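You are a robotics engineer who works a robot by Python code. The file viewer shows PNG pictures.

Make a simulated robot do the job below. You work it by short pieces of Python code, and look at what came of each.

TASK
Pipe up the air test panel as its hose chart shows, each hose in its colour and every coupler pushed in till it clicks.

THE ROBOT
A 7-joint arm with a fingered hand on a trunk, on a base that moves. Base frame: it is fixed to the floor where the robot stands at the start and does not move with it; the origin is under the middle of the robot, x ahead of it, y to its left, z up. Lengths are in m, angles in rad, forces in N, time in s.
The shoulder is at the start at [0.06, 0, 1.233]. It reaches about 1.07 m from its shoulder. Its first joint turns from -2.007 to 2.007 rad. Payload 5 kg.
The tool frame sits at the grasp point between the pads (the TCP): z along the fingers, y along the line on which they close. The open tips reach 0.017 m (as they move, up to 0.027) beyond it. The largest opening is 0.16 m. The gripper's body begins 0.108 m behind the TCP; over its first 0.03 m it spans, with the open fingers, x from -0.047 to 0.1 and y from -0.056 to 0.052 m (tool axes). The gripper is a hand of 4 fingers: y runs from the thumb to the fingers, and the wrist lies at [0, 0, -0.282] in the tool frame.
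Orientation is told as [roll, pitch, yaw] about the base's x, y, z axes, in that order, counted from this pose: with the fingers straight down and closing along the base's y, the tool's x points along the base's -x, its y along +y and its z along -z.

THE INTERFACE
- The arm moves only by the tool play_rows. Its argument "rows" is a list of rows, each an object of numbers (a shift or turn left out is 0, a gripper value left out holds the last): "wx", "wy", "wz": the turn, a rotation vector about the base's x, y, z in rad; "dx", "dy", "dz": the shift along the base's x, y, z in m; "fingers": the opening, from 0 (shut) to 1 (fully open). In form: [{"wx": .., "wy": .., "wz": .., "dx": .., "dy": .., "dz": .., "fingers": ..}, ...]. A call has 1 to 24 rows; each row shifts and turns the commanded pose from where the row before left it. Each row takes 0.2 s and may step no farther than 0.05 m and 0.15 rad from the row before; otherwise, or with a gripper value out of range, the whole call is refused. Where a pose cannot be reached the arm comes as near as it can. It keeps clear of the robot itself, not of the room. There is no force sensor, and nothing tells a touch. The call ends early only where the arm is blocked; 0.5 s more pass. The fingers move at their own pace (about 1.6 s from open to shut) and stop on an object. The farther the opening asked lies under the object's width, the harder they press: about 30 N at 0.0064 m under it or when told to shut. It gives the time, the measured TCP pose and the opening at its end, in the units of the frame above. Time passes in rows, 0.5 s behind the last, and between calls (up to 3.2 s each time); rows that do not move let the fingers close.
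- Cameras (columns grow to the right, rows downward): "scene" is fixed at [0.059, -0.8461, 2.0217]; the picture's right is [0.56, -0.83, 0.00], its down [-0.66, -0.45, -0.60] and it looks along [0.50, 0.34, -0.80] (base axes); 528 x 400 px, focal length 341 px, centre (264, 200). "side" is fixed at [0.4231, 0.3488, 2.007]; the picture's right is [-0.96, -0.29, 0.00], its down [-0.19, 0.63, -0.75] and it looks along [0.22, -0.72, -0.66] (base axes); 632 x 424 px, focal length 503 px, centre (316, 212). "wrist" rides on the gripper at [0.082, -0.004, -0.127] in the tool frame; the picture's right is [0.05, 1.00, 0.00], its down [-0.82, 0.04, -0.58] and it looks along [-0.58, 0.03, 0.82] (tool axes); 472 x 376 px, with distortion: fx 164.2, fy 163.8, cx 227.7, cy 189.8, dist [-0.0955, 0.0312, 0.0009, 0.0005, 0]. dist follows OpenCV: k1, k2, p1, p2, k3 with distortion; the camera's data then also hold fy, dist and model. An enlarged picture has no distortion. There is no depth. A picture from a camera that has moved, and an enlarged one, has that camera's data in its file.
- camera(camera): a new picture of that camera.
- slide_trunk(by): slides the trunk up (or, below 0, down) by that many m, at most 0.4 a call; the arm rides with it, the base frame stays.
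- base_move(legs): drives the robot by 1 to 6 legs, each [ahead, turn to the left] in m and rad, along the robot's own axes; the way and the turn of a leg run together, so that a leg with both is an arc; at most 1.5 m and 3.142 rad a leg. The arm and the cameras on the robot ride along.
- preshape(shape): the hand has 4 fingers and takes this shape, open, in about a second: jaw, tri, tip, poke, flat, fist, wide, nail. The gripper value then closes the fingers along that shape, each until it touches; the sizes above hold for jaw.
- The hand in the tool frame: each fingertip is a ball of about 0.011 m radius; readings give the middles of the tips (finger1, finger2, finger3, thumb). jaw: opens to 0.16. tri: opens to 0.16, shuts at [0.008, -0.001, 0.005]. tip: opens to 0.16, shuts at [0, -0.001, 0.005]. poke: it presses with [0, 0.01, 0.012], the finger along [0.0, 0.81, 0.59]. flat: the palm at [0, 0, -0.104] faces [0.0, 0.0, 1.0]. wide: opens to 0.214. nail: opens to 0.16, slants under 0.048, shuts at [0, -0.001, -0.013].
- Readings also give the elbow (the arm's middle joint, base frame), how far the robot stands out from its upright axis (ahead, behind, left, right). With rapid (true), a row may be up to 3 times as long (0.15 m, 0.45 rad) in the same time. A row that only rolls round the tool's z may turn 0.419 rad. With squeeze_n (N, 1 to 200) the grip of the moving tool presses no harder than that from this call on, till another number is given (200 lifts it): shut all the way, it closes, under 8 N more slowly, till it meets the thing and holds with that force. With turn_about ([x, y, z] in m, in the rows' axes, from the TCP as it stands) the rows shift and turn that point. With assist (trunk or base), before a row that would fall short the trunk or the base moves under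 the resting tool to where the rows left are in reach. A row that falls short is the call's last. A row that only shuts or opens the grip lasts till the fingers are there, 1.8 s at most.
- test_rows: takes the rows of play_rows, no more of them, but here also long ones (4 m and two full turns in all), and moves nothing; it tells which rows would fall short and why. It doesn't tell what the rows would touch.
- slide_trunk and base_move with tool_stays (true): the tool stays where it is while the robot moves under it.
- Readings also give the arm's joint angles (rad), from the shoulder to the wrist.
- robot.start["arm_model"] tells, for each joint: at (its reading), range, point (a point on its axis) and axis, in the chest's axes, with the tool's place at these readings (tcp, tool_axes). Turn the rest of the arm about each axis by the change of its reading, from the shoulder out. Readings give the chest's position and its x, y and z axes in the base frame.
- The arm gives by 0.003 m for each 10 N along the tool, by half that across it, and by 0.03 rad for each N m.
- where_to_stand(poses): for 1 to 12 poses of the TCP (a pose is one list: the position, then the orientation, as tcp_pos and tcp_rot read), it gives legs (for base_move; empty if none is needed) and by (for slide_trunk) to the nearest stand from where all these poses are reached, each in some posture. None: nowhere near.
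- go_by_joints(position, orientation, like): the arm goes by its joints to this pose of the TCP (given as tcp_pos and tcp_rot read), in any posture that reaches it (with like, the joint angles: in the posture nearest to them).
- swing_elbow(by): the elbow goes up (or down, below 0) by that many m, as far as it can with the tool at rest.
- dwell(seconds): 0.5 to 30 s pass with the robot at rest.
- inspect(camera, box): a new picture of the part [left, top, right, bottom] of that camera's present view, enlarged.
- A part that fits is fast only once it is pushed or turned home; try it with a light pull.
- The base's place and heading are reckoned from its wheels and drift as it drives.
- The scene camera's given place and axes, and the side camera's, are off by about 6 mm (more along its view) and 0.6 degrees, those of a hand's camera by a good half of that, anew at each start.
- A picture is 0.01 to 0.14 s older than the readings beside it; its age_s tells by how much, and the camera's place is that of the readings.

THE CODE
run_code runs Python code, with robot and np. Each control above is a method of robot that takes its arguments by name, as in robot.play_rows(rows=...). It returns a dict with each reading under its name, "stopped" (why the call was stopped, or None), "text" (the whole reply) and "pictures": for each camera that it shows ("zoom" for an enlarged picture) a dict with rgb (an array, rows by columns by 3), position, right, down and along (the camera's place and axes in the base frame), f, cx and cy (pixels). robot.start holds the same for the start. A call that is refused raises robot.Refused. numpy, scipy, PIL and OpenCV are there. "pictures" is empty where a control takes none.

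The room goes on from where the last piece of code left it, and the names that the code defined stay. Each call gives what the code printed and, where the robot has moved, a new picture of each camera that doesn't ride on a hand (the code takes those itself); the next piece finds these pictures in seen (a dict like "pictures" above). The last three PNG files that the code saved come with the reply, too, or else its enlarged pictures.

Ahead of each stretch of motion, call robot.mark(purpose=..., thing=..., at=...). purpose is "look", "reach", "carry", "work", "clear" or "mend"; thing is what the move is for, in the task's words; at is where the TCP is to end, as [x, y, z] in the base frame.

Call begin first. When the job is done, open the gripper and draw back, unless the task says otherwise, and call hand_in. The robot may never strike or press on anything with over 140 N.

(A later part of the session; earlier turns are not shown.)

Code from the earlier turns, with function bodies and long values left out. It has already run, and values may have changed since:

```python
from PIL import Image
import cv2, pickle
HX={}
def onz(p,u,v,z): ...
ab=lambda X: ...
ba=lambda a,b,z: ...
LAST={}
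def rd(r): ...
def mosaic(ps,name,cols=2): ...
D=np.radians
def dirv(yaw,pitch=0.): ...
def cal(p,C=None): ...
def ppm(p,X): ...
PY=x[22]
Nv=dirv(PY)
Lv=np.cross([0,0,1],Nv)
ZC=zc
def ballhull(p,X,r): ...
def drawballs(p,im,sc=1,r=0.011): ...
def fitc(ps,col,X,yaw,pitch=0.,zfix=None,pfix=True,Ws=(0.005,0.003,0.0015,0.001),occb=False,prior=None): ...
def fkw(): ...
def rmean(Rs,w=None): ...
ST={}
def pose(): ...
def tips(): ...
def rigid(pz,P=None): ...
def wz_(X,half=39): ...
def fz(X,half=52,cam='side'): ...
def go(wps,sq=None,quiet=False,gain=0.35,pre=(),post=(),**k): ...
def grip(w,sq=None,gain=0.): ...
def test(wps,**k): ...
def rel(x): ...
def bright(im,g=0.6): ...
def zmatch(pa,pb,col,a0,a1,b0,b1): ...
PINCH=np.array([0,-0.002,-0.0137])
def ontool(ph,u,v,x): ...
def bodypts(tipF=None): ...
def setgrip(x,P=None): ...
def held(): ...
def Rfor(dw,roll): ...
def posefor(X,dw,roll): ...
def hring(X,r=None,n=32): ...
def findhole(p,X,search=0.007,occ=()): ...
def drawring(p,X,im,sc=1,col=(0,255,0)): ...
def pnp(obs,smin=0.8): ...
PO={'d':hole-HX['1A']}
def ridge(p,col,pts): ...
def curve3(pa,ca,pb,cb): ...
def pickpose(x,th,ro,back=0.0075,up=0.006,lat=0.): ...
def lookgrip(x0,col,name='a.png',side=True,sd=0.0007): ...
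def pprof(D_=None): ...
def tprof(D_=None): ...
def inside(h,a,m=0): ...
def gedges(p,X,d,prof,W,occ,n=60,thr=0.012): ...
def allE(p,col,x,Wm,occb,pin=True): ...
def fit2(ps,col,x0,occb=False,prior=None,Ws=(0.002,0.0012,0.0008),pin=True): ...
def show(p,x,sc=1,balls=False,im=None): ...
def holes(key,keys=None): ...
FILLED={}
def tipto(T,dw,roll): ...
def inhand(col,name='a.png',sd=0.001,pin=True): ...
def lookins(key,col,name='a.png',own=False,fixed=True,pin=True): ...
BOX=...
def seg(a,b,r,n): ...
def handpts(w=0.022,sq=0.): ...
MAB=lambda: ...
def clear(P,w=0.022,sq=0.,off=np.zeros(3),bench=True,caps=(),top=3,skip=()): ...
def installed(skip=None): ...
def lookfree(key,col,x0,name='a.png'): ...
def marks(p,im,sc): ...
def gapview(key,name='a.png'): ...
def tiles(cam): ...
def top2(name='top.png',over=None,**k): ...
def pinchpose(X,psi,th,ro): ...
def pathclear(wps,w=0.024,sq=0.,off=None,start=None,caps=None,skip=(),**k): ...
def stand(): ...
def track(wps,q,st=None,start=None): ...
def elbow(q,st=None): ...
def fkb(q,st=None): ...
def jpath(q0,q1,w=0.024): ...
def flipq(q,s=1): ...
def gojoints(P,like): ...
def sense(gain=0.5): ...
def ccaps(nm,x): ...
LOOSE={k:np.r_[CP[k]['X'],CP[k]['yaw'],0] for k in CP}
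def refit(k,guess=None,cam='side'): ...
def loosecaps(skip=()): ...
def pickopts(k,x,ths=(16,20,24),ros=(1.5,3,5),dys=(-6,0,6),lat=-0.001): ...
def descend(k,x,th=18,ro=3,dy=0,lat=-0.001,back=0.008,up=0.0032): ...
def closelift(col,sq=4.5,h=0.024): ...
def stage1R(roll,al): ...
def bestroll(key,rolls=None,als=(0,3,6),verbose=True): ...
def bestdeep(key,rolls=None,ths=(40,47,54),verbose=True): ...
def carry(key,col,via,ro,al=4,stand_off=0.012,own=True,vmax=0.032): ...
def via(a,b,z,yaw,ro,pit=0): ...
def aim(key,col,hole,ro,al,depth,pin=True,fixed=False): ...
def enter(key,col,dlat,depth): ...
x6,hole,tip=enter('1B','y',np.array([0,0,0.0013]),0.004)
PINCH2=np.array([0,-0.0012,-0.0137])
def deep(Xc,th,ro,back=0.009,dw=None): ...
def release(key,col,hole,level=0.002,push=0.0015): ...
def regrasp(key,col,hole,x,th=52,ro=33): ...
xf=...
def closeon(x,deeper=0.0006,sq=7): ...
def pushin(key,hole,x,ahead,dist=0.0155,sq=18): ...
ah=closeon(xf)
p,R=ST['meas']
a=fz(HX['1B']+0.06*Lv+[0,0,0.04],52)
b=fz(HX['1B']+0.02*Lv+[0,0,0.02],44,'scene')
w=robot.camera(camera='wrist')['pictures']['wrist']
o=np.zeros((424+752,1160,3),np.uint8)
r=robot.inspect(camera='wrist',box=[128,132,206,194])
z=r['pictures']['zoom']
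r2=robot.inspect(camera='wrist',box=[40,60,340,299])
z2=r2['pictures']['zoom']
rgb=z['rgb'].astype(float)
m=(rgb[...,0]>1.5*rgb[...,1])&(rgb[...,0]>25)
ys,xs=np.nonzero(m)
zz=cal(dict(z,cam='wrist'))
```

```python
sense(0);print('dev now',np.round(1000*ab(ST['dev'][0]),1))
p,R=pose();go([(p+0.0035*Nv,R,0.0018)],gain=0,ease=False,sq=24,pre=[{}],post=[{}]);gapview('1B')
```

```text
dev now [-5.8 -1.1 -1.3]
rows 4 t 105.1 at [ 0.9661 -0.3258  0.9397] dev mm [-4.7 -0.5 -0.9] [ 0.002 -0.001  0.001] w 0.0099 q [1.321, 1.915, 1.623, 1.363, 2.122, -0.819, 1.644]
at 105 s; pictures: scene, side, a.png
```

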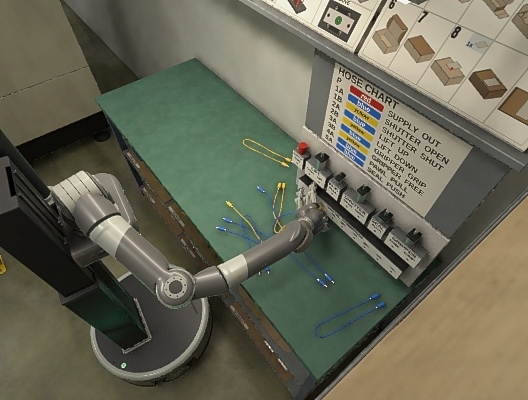

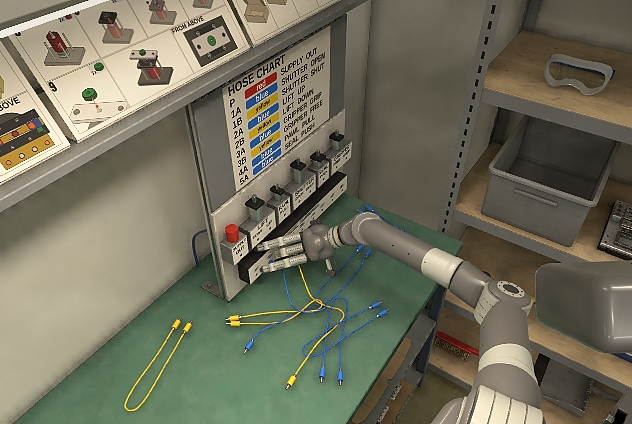

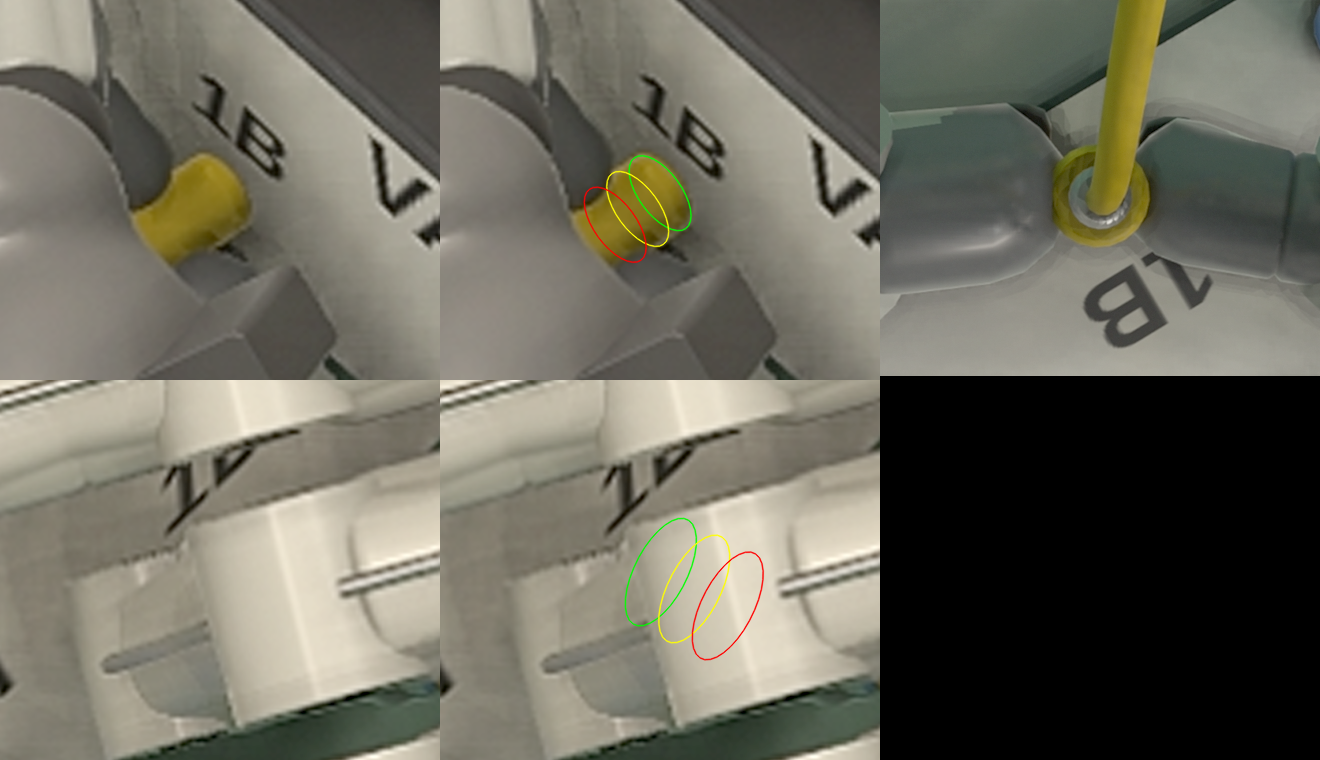

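```python
def pull(key,extra=0.0025):
    p,R=pose();give=-ST['dev'][0]@Nv
    go([(p-(give+extra)*Nv,R,0.003)],gain=0,ease=False,post=[{}]);gapview(key)
robot.mark(purpose='work',thing='light pull on the coupler in 1B',at=[float(v) for v in pose()[0]-0.007*Nv])
pull('1B')
```

```text
rows 4 t 106.0 at [ 0.959  -0.3258  0.9397] dev mm [ 0.  -1.2 -1.2] [ 0.003 -0.003 -0.001] w 0.0086 q [1.332, 1.913, 1.62, 1.375, 2.122, -0.813, 1.648]
at 106 s; pictures: scene, side, a.png
```

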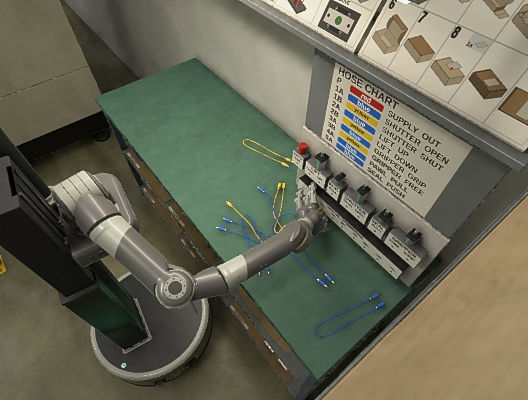

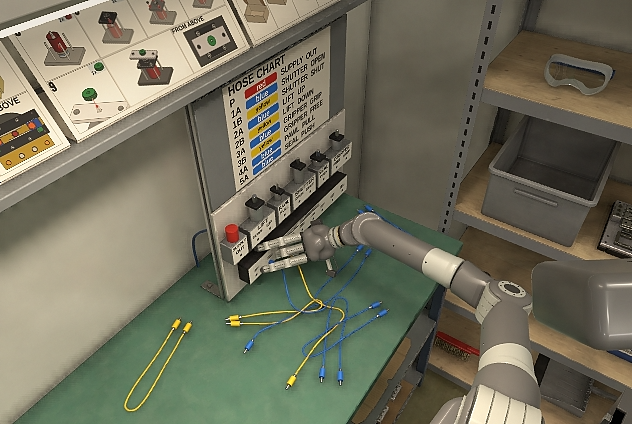

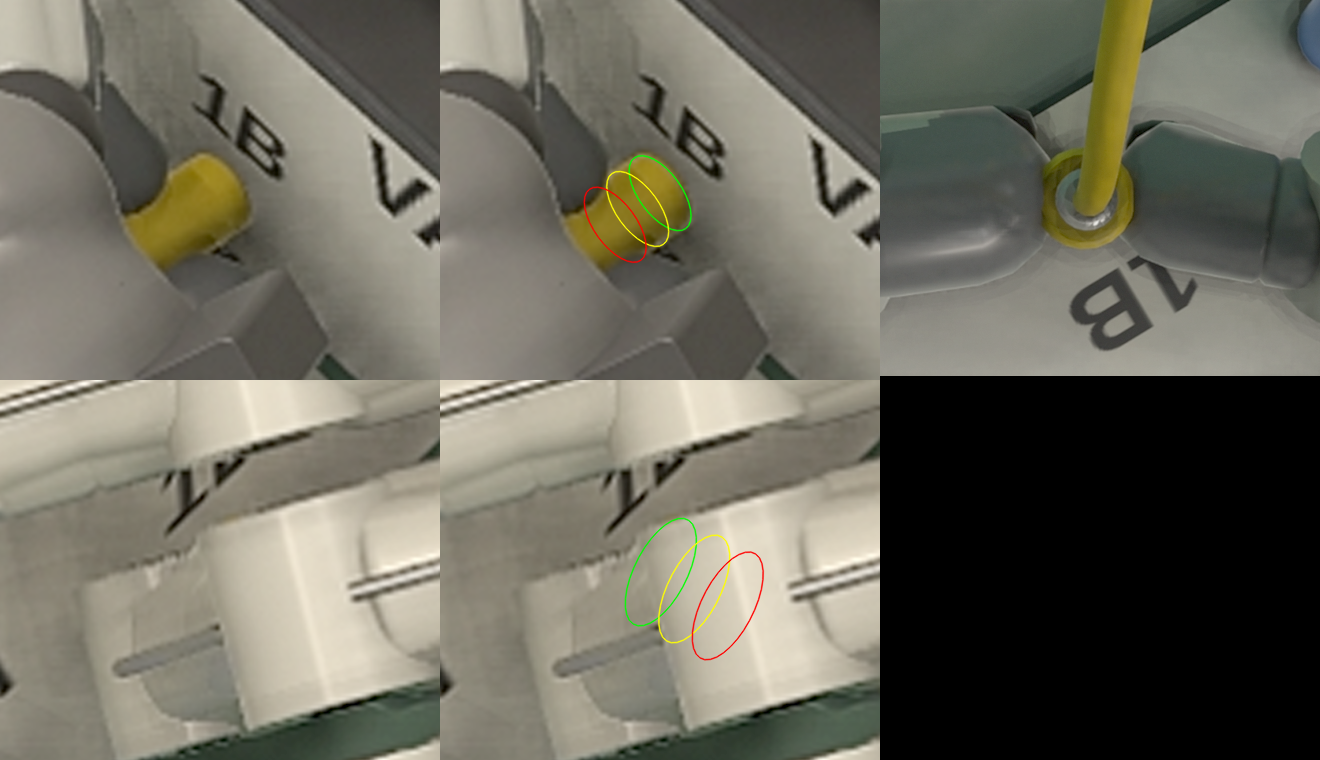

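```python
pull('1B',0.0032)
```

```text
rows 3 t 106.7 at [ 0.9558 -0.3258  0.9397] dev mm [ 2.7 -1.  -1.1] [ 0.004 -0.002  0.001] w 0.0079 q [1.333, 1.911, 1.618, 1.379, 2.124, -0.813, 1.649]
at 107 s; pictures: scene, side, a.png
```

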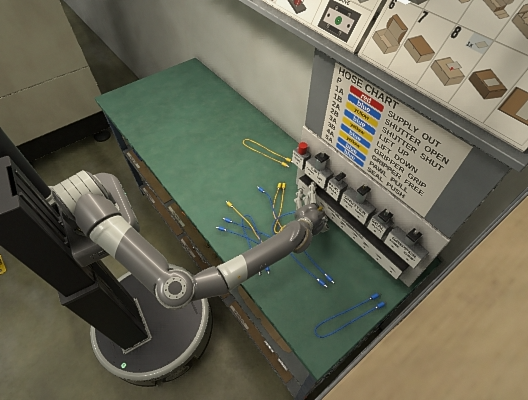

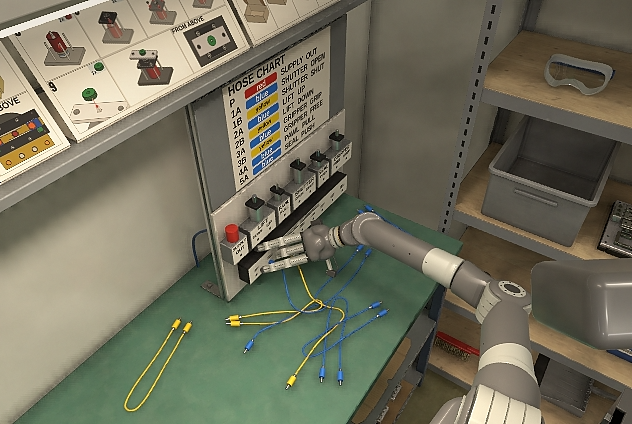

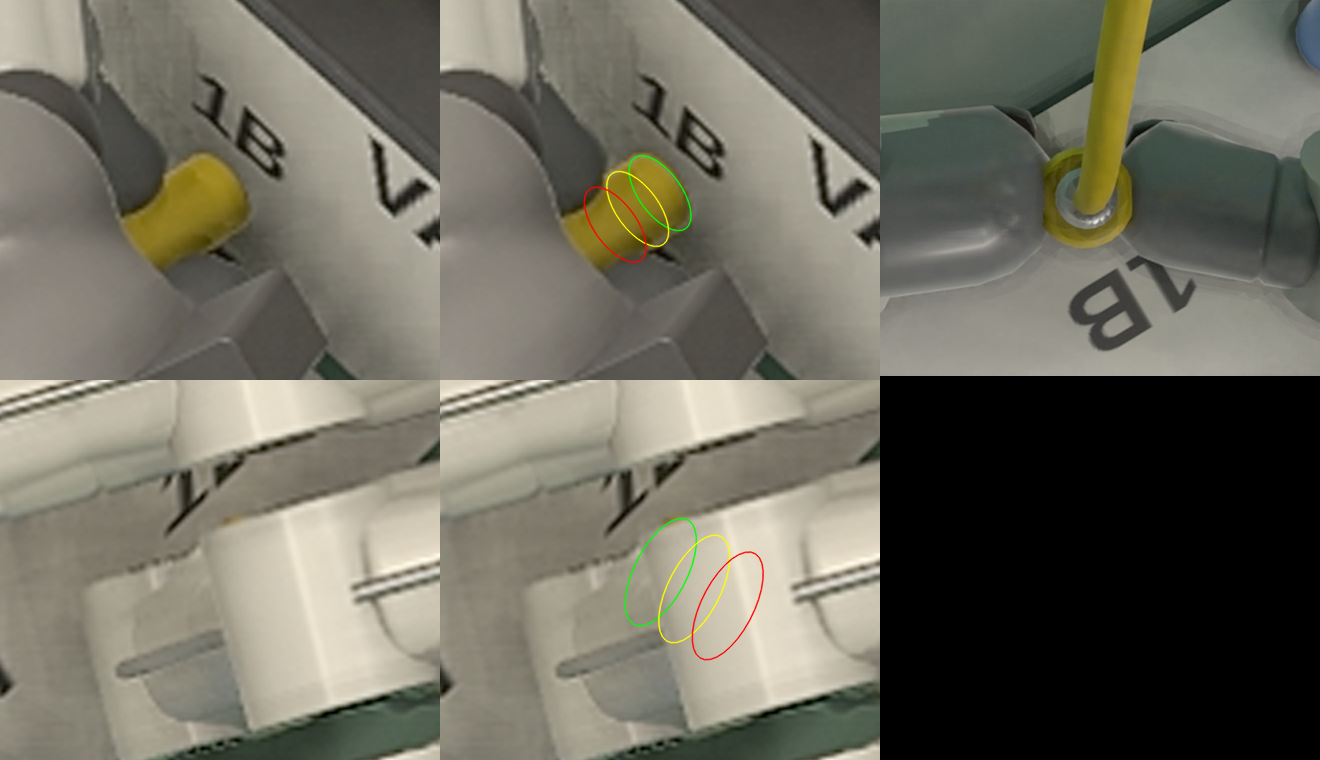

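```python
FILLED['1B']='y';LOOSE.pop('Y3a',None)
ims=[refit('B2a',(0.666,-0.114,125)),refit('B2b',(0.631,-0.126,122)),refit('Y3b'),refit('B1a',(0.855,-0.07,80)),refit('Y2a'),refit('Y2b')]
mosaic(ims,'a.png',3);top2()
```

```text
B2a side [ 0.6677 -0.1115] 133.4 15 0.98
B2b side [ 0.6308 -0.1263] 122.3 81 0.28
Y3b side [ 0.7236 -0.0483] 98.6 80 0.73
Traceback (most recent call last):
  File "code94", line 3, in <module>
    ims=[refit('B2a',(0.666,-0.114,125)),refit('B2b',(0.631,-0.126,122)),refit('Y3b'),refit('B1a',(0.855,-0.07,80)),refit('Y2a'),refit('Y2b')]
                                                                                      ~~~~~^^^^^^^^^^^^^^^^^^^^^^^^
  File "code76", line 6, in refit
    pa=fz(x[:3],52 if cam=='side' else 44,cam);y,n,e=fitc([pa],k[0].lower(),x[:3],x[3],zfix=ZC);print(k,cam,np.round(ab(y[:3])[:2],4),round(np.degrees(y[3]-PY),1),n,round(e,2));LOOSE[k]=y;return show(pa,y)
                                                     ~~~~^^^^^^^^^^^^^^^^^^^^^^^^^^^^^^^^^^^^^^
  File "code28", line 18, in fitc
    e=np.concatenate([eres(p,x[:3],dirv(x[3],x[4]),E,Nn) for p,E,Nn in ob if len(E)])
ValueError: need at least one array to concatenate
at 107 s; pictures: 641_zoom.png, 643_zoom.png, 645_zoom.png
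```

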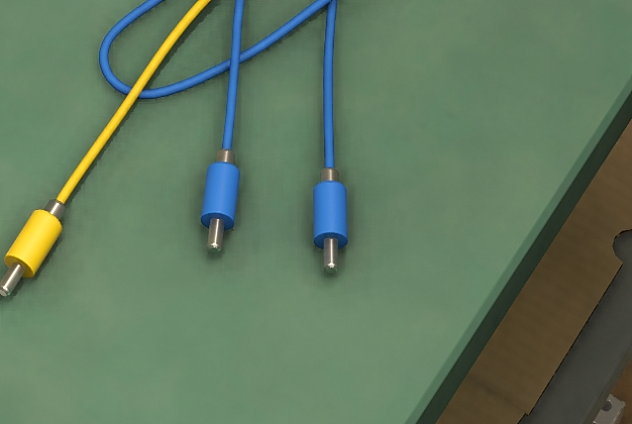

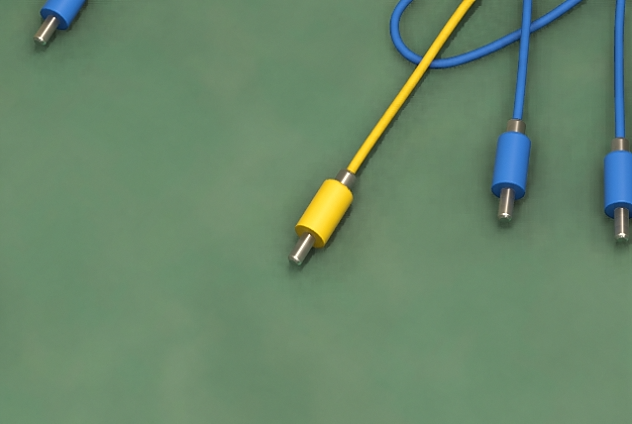

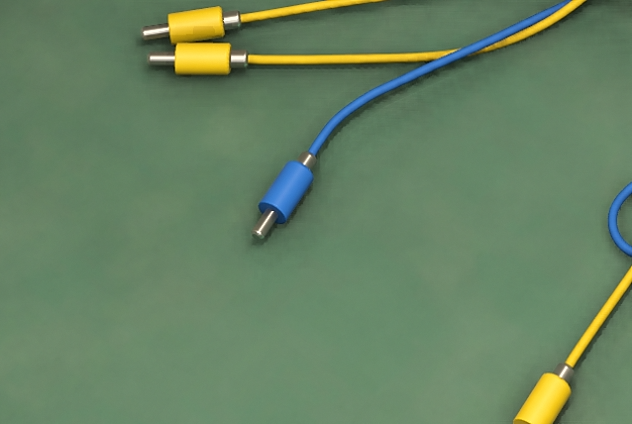

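```python
def findsleeves(p,col,z=None):
    z=ZC if z is None else z
    rgb=p['rgb'].astype(float)+1;s=rgb.sum(2)
    m={'b':(rgb[...,2]/s>0.45),'y':((rgb[...,2]/s<0.17)&(rgb[...,0]>0.9*rgb[...,1])),'r':(rgb[...,0]/s>0.52)}[col].astype(np.uint8)
    X=onz(p,p['cx'],p['cy'],z);k=max(int(0.009*ppm(p,X)),3);mm=cv2.morphologyEx(m,cv2.MORPH_OPEN,cv2.getStructuringElement(cv2.MORPH_ELLIPSE,(k,k)))
    n,lab,st,ce=cv2.connectedComponentsWithStats(mm);out=[]
    for i in range(1,n):
        ys,xs=np.nonzero(lab==i);P=np.array([onz(p,u,v,z) for u,v in zip(xs[::5],ys[::5])]);c=P.mean(0)
        if len(P)<8: continue
        w,V=np.linalg.eigh(np.cov(P[:,:2].T));out.append((c,np.arctan2(V[1,1],V[0,1])))
    return out
def refit(k,guess=None,cam='side',snap=True):
    x=LOOSE[k].copy() if guess is None else np.r_[ba(guess[0],guess[1],ZC),PY+D(guess[2]),0]
    pa=fz(x[:3],52 if cam=='side' else 44,cam);col=k[0].lower()
    if snap:
        c=findsleeves(pa,col)
        if c:
            c,yw=min(c,key=lambda t:np.linalg.norm(t[0]-x[:3]))
            if np.linalg.norm(c-x[:3])<0.04: x[:3]=c
    best=None
    for dy in(0,-0.25,0.25):
        try: y,n,e=fitc([pa],col,x[:3],x[3]+dy,zfix=ZC)
        except ValueError: continue
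        if best is None or n/(e+0.3)>best[1]/(best[2]+0.3): best=(y,n,e)
    if best is None: print(k,'not found');return pa['rgb']
    y,n,e=best;print(k,cam,np.round(ab(y[:3])[:2],4),round(np.degrees(y[3]-PY),1),n,round(e,2));LOOSE[k]=y;return show(pa,y)
ims=[refit('B2a',(0.666,-0.114,122)),refit('B2b'),refit('Y3b'),refit('B1a',(0.855,-0.07,90)),refit('Y2a',snap=False),refit('Y2b',snap=False)]
mosaic(ims,'a.png',3);top2()
```

```text
B2a side [ 0.6727 -0.1084] 119.5 80 0.61
B2b side [ 0.6308 -0.1263] 122.5 81 0.26
Y3b side [ 0.7236 -0.0483] 100.7 80 0.81
B1a side [ 0.875  -0.0681] 101.5 80 0.58
Y2a side [ 0.9507 -0.1007] 32.6 67 0.49
Y2b side [ 0.9361 -0.0874] 124.2 7 0.17
at 107 s; pictures: a.png, top.png
```

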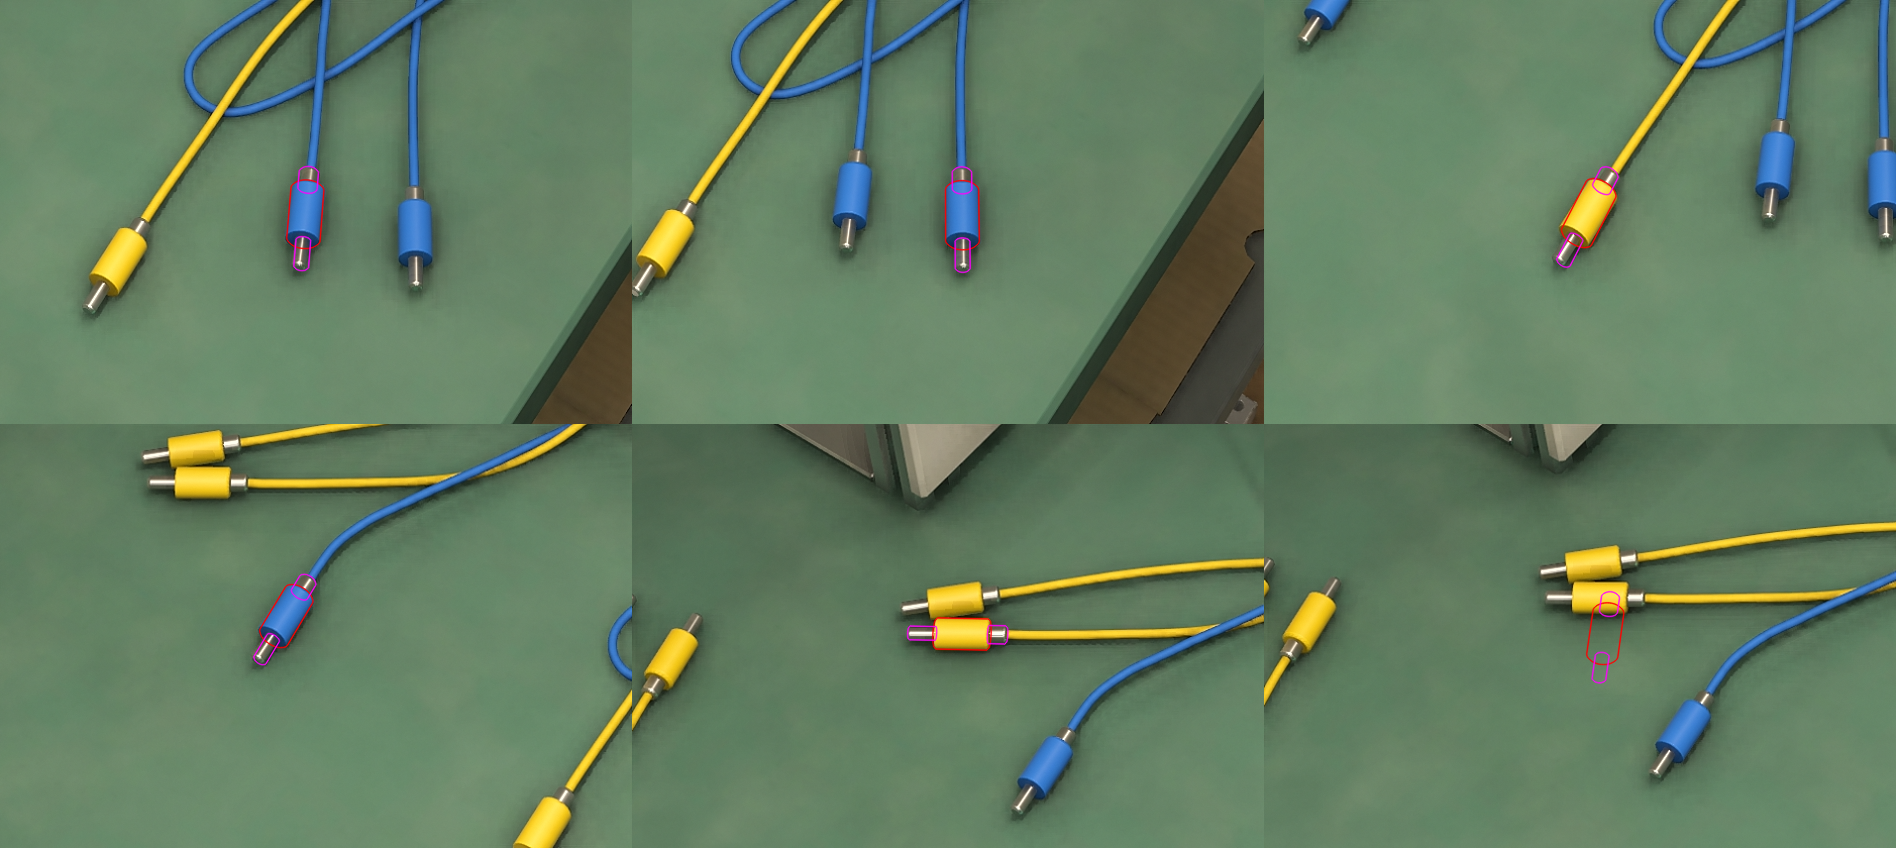

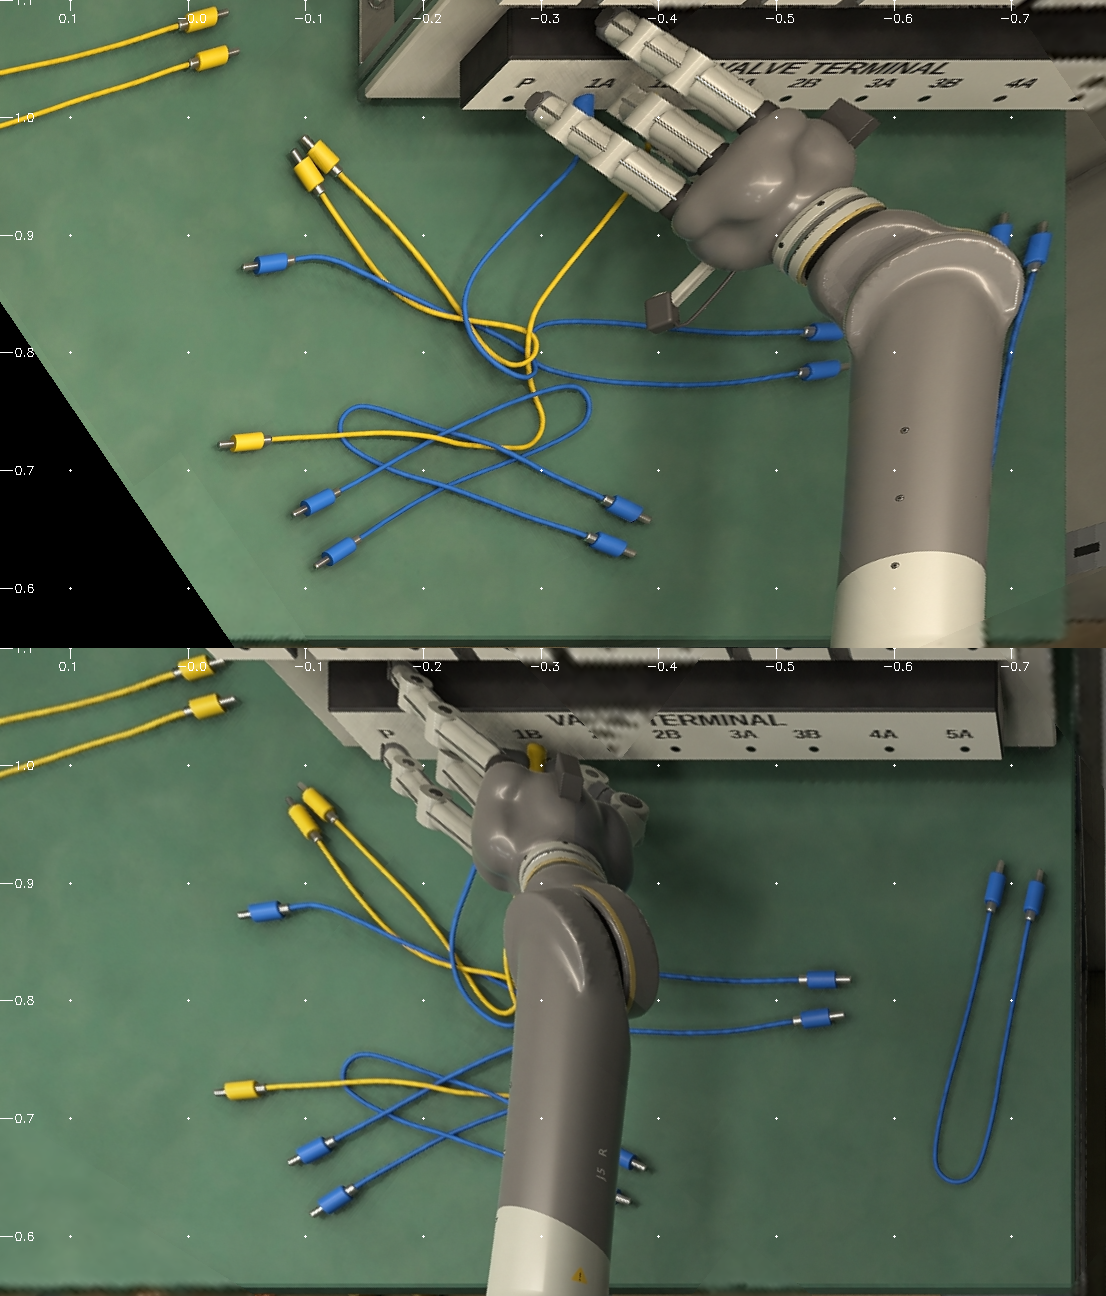

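```python
LOOSE['Y2b']=LOOSE['Y2a'].copy();refit('Y2a',(0.967,-0.114,40),snap=False)
x=LOOSE['B2a'];pickopts('B2a',x,ths=(18,),ros=(3,5,7))
def leavewps(ro=33,th=52,up=0.05):
    p,R=pose();pc=p+R@PINCH2
    return [pinchpose(pc-0.022*Nv+[0,0,0.006],0,th-3,ro*0.85)+(0.012,),pinchpose(pc-0.075*Nv+[0,0,up],0,38,ro*0.5)]
wps=leavewps()+[pinchpose(ba(0.78,-0.22,1.02),55,25,4),pickpose(x,20,2.5,back=0.018,up=0.05)]
pathclear(wps,w=0.021);print(track(wps,np.array(LAST['joint angles']),start=pose()));test(wps)
print(bestroll('2A'),bestdeep('2A'));bestroll('P');bestdeep('P')
```

```text
Y2a side [ 0.9656 -0.1132] 40.0 60 0.81
-6 18 [(-3.5, 'finger', 'B2b'), (-2.2, 'finger', 'B2b'), (-0.8, 'finger', 'B2b')]
0 18 [(-1.8, 'finger', 'B2b'), (-0.6, 'finger', 'B2b'), (0.6, 'finger', 'B2b')]
6 18 [(-0.0, 'finger', 'B2bt'), (1.3, 'finger', 'B2bt'), (2.6, 'finger', 'B2bt')]
clear 66 [(2.6, 0, 'thumb', '1B'), (6.1, 0, 'finger', '1B'), (8.6, 0, 'front', 'lift'), (19.1, 2, 'finger', '1A')]
(array([ 1.2484,  1.4861,  1.3655,  1.9203,  2.4427, -1.6741,  0.4631]), np.float64(0.0), np.float64(0.37), np.float64(0.1))
21 rows: every row is in reach
[(0, 27, -2.4, 'front', 'pawl'), (3, 30, -1.3, 'front', 'pawl'), (6, 30, 1.4, 'front', 'pawl')]
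[(40, 36, 2.0, 'front', 'terminal'), (47, 36, 1.7, 'front', 'lift'), (54, 33, 5.1, 'front', 'terminal')]
[(0, 27, (np.float64(-2.4), 'front', 'pawl')), (3, 30, (np.float64(-1.3), 'front', 'pawl')), (6, 30, (np.float64(1.4), 'front', 'pawl'))] [(40, 36, (np.float64(2.0), 'front', 'terminal')), (47, 36, (np.float64(1.7), 'front', 'lift')), (54, 33, (np.float64(5.1), 'front', 'terminal'))]
[(0, 42, -7.4, 'front', 'supply'), (3, 39, -5.7, 'thumb', '1A'), (6, 39, -4.1, 'front', 'supply')]
[(40, 39, 1.1, 'front', 'supply'), (47, 36, 2.7, 'thumb', '1A'), (54, 36, 5.9, 'thumb', '1A')]
at 107 s; pictures: scene, side, 670_zoom.png
```

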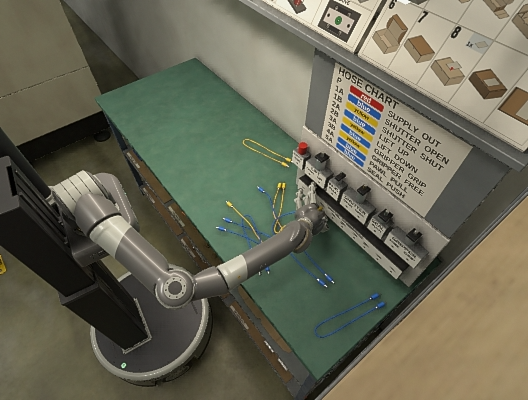

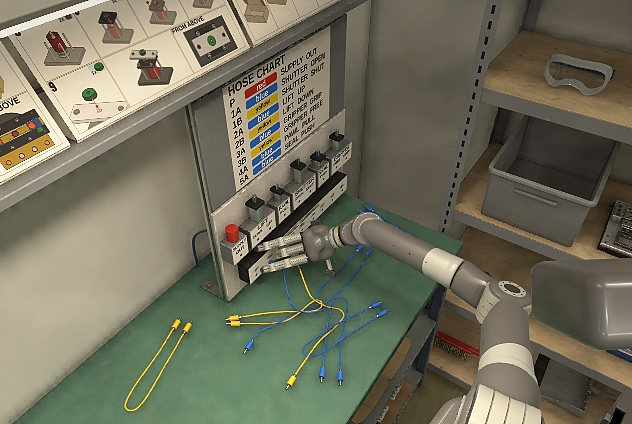

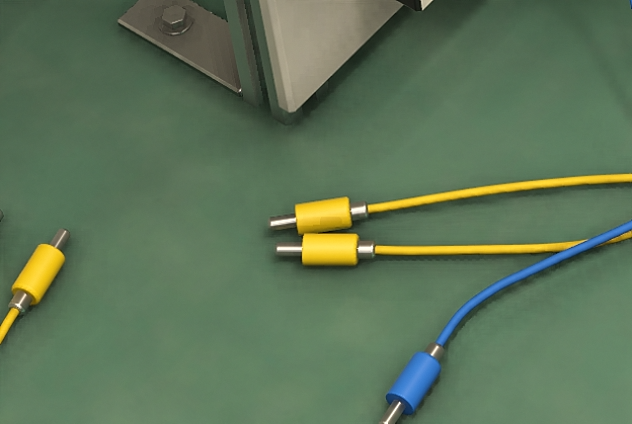

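```python
def L(p): return [float(v) for v in p]
def leave(key,ro=33,th=52,up=0.05):
    w=leavewps(ro,th,up);robot.mark(purpose='clear',thing='coupler in socket '+key,at=L(w[-1][0]))
    p,R=pose();rd(robot.play_rows(rows=[dict(fingers=0.021/0.16)],squeeze_n=30));return w
def hover(k,x,name='a.png',cam=True):
    col=k[0].lower();q=wz_(x[:3],45);y,n,e=fitc([q],col,x[:3],x[3],zfix=None,prior=lambda y:[(y[2]-(ZC+PO['d'][2]))/0.0007])
    print('hover fit',np.round(ab(y[:3]),4),round(np.degrees(y[3]-PY),1),n,round(e,2),'shift',np.round(1000*ab(y[:3]-x[:3]),1));return y,bright(show(q,y),.6)
w=leave('1B')
x=LOOSE['B2a'];hv=pickpose(x,20,4,back=0.018,up=0.05)
robot.mark(purpose='reach',thing='blue hose coupler for 2A',at=L(hv[0]))
go(w+[pinchpose(ba(0.78,-0.22,1.02),55,25,4),hv],fing=0.022,post=[{}])
x,im=hover('B2a',x);a=fz(HX['1B']+0.025*Lv-0.01*Nv,44,'scene');mosaic([im,bright(a['rgb'],.75)],'a.png',2)
```

```text
rows 22 t 113.1 at [ 0.6769 -0.1213  0.9084] dev mm [0.6 0.4 1.1] [ 0.002 -0.003 -0.006] w 0.0222 q [1.255, 1.695, 1.511, 1.902, 2.433, -1.972, 0.675]
hover fit [ 0.6707 -0.108   0.8688] 117.5 76 0.27 shift [-1.9  0.4 -1.9]
at 113 s; pictures: scene, side, a.png
```

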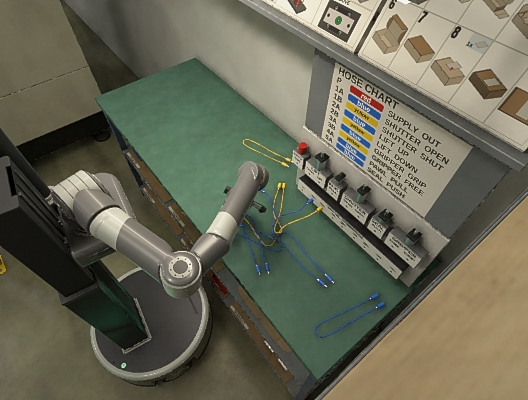

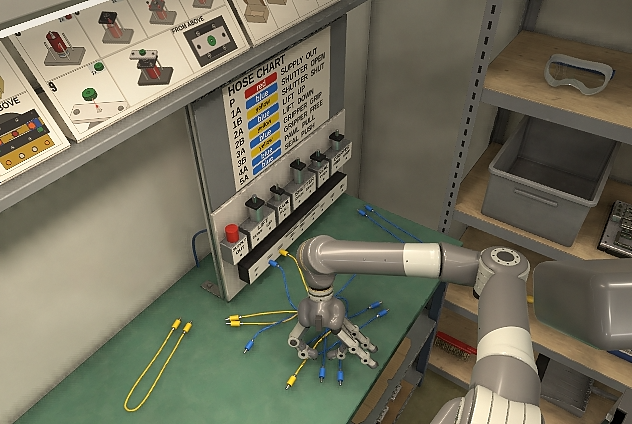

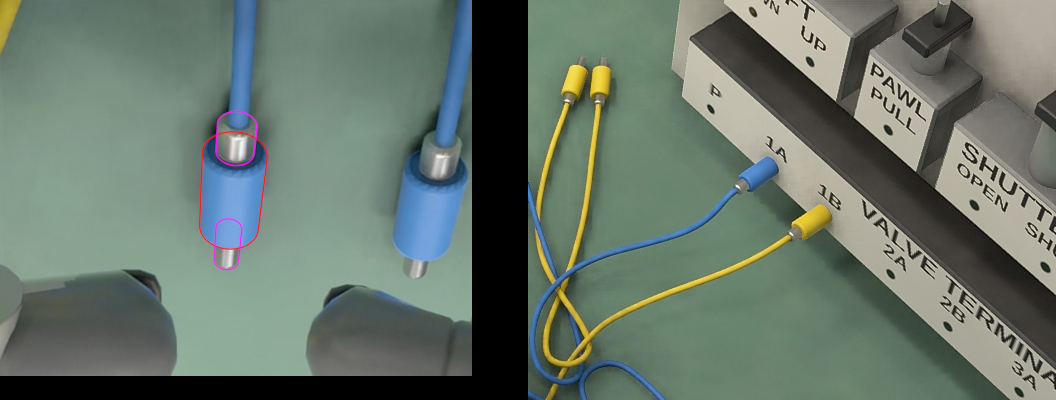

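```python
print([j['range'] for j in robot.start['arm_model']['joints']] if 'joints' in robot.start['arm_model'] else robot.start['arm_model'])
y=x.copy();y[3]+=D(4);test([pickpose(y,18,4.5,0.008,0.0032,-0.001)])
robot.mark(purpose='reach',thing='blue hose coupler for 2A',at=L(pickpose(y,18,4.5,0.008,0.0032,-0.001)[0]))
x2,im=descend('B2a',x,th=18,ro=4.5,dy=4);Image.fromarray(im).save('a.png')
```

```text
{'at': [0.33458, 0.18518, 1.07093, 1.66033, -0.66916, 1.66801, -1.31615], 'range': [[-1.95477, 1.95477], [-0.31416, 2.70526], [-2.56563, 2.56563], [0.03491, 2.56563], [-2.86234, 2.86234], [-2.86234, 2.86234], [-3.00197, 3.00197]], 'point': [[0.06, -0.0001, -0.0999], [0.06, -0.0002, 0.0001], [0.0801, -0.0072, 0.1141], [0.1562, 0.0031, 0.3768], [0.2556, 0.0882, 0.3931], [0.4467, 0.2692, 0.3462], [0.4468, 0.2693, 0.2762]], 'axis': [[0.0, 0.0001, -1.0], [0.3284, 0.9445, 0.0001], [0.1739, -0.0606, 0.9829], [-0.6574, 0.736, 0.1617], [0.7147, 0.677, -0.1756], [-0.2173, 0.8385, -0.4996], [0.0015, 0.001, -1.0]], 'slides': [False, False, False, False, False, False, False], 'tcp': [0.4471, 0.2695, 0.0645], 'tool_axes': [[-1.0, 0.0001, -0.0015], [0.0001, 1.0, 0.001], [0.0015, 0.001, -1.0]]}
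2 rows: every row is in reach
rows 6 t 114.7 at [ 0.671  -0.1123  0.8591] dev mm [1.7 0.5 2. ] [-0.003 -0.003 -0.   ] w 0.0234 q [1.243, 1.768, 1.456, 1.923, 2.297, -1.957, 0.667]
rel [ 8.6  2.9 -5. ] yaw 117.7 75 0.27 [[0.0299, 0.1224, -0.0124], [0.0001, 0.0222, -0.0123], [-0.0295, 0.1229, -0.0126], [0.0, -0.0244, -0.0155]]
at 115 s; pictures: scene, side, a.png
```

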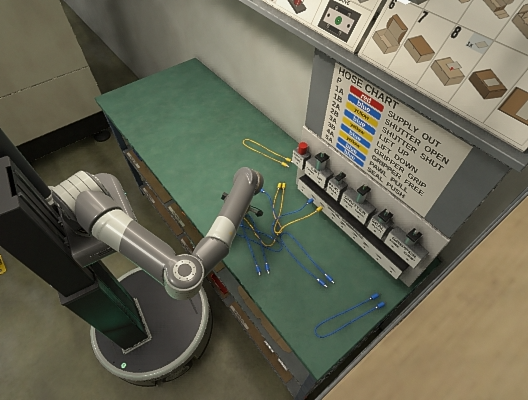

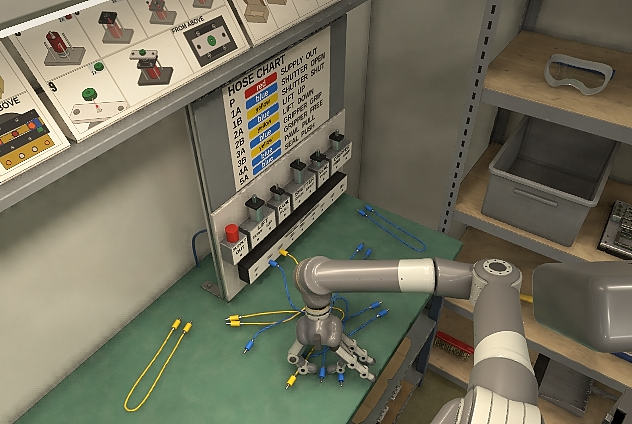

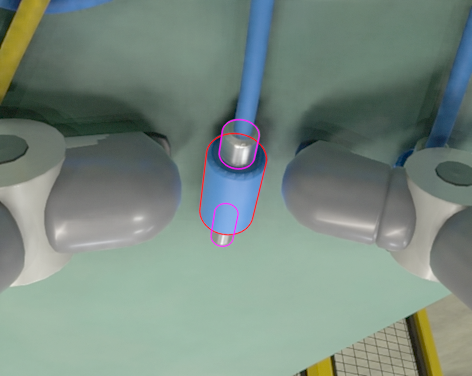

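```python
robot.mark(purpose='carry',thing='blue hose coupler to socket 2A',at=L(HX['2A']-0.04*Nv))
x,im=closelift('b');s=fz(x[:3],52);mosaic([im,bright(s['rgb'],.75)],'a.png',2)
```

```text
rows 6 t 117.1 at [ 0.6711 -0.1121  0.883 ] dev mm [ 0.6  0.8 -0.7] [-0.002  0.002 -0.002] w 0.0074 q [1.241, 1.73, 1.475, 1.937, 2.346, -1.963, 0.682]
in hand [-5.4 -2.6 -7. ] ahead 7.3 offset 4.7 beta 17.9 yaw 119.1 pitch -0.1 {'s': (30, 0.4), 'p': (28, 0.3), 't': (15, 0.7)} w 0.0074
at 117 s; pictures: scene, side, a.png
```

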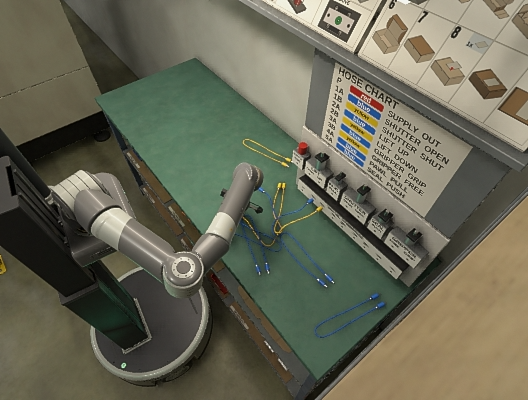

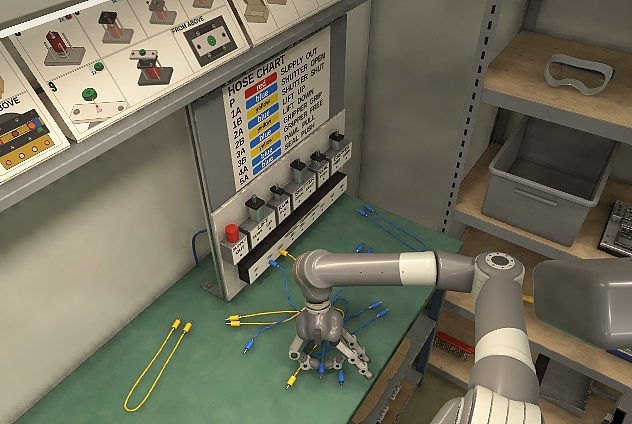

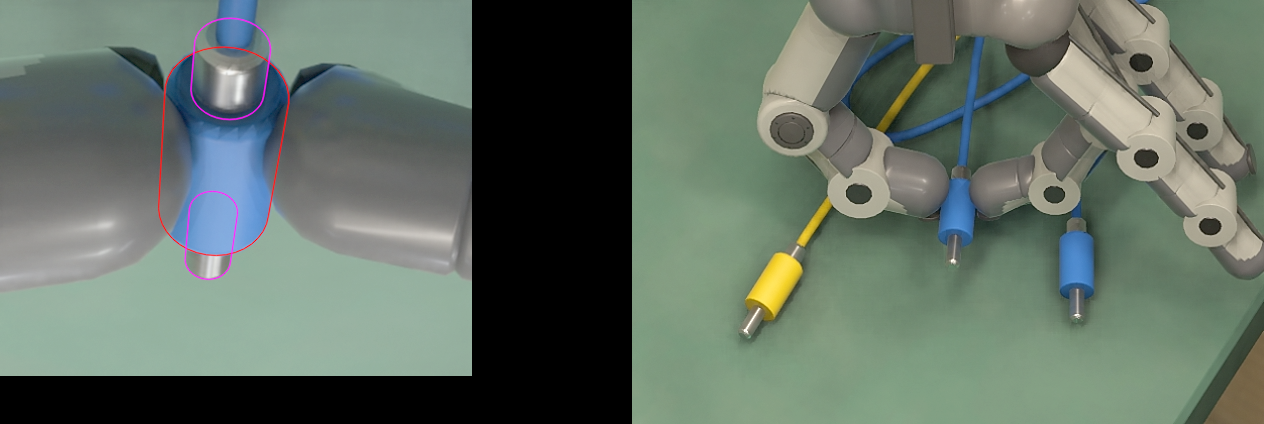

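```python
o=bestroll('2A',als=(4,6,8,10));
al,ro,_=max(o[1:3],key=lambda t:t[2][0]);print(al,ro)
V=[via(0.68,-0.15,0.945,108,5),via(0.73,-0.29,0.985,62,10),via(0.83,-0.385,0.98,15,22,3)]
res_=carry('2A','b',V,ro,al)
```

```text
[(4, 33, 6.0, 'front', 'terminal'), (6, 33, 5.8, 'front', 'terminal'), (8, 36, 6.9, 'front', 'lift'), (10, 36, 8.0, 'front', 'lift')]
8 36
clear 64 [(17.5, 63, 'front', 'terminal'), (23.1, 63, 'front', 'lift'), (23.5, 63, 'front', 'pawl'), (39.0, 0, 'front', 'bench')]
21 rows: every row is in reach
rows 22 t 121.8 at [ 0.9281 -0.3829  0.9384] dev mm [-1.1 -0.   0.2] [ 0.004 -0.002  0.001] w 0.0001 q [0.96, 1.765, 1.792, 0.6, 2.564, -1.71, 1.616]
elbow [ 0.48 -0.31  1.17]
holes [('P', 1.0), ('2B', 0.98), ('3A', 0.02), ('3B', 0.96), ('2A', 0.98)] err 0.17 off [ 0.5 -3.2 -2.3]
Traceback (most recent call last):
  File "code79", line 7, in carry
    return lookins(key,col,own=own)
  File "code56", line 8, in lookins
    hole=holes(key,'self' if own else None);x,q=inhand(col,pin=pin);tip=x[:3]+TIP*dirv(x[3],x[4])
                                                ~~~~~~^^^^^^^^^^^^^
  File "code56", line 3, in inhand
    x,n,e=fitc([q],col,x0[:3],x0[3],x0[4],occb=True,pfix=False,prior=pr,Ws=(0.004,0.002));x,info=fit2([q],col,x,True,prior=pr,pin=pin)
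          ~~~~^^^^^^^^^^^^^^^^^^^^^^^^^^^^^^^^^^^^^^^^^^^^^^^^^^^^^^^^^^^^^^^^^^^^^^^^^^^
  File "code28", line 18, in fitc
    e=np.concatenate([eres(p,x[:3],dirv(x[3],x[4]),E,Nn) for p,E,Nn in ob if len(E)])
ValueError: need at least one array to concatenate
at 122 s; pictures: scene, side, 704_zoom.png, 706_zoom.png, 708_zoom.png
```

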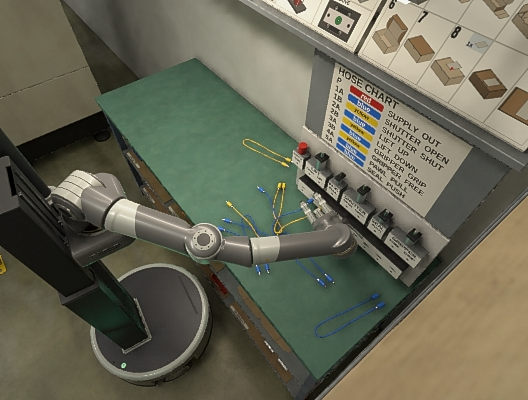

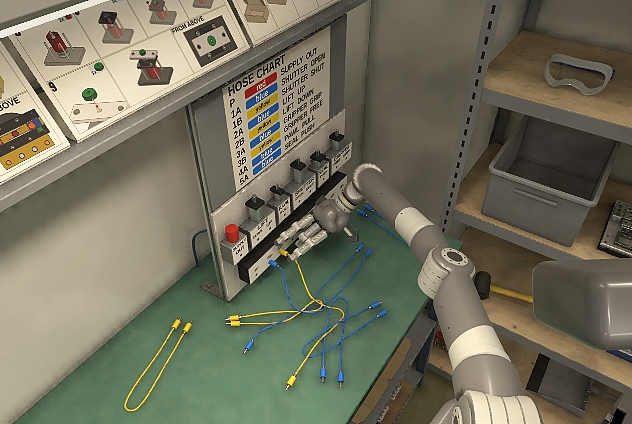

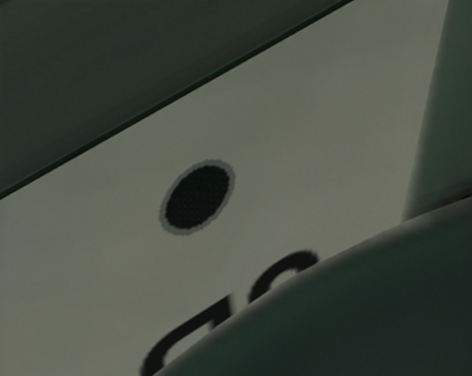

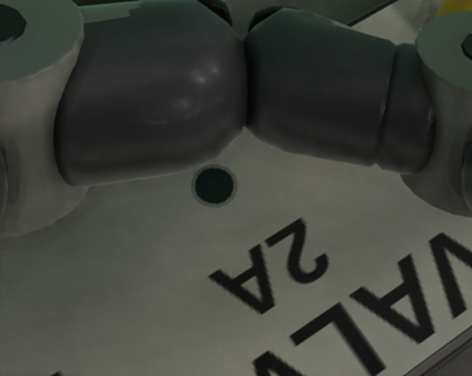

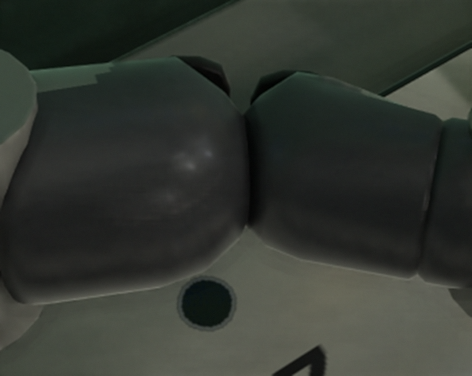

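```python
ims=[refit('B2a'),refit('B2b'),refit('Y3b')]
a=fz(ba(0.75,-0.24,0.87),80);ims.append(a['rgb'])
p,R=pose();q=wz_(p+R@PINCH,24);ims.append(bright(q['rgb'],.4))
s=fz(p+R@PINCH,44,'scene');ims.append(bright(s['rgb'],.6))
mosaic(ims,'a.png',3);print(LAST['fingertips'])
```

```text
B2a side [ 0.6706 -0.1093] 120.5 81 0.36
B2b side [ 0.628  -0.1242] 122.7 80 0.26
Y3b side [ 0.7235 -0.0479] 99.1 81 0.56
[[0.03, 0.1034, -0.0003], [0.0003, 0.0073, -0.0121], [-0.0304, 0.1034, 0.0004], [-0.0003, -0.0122, -0.0139]]
at 122 s; pictures: a.png
```

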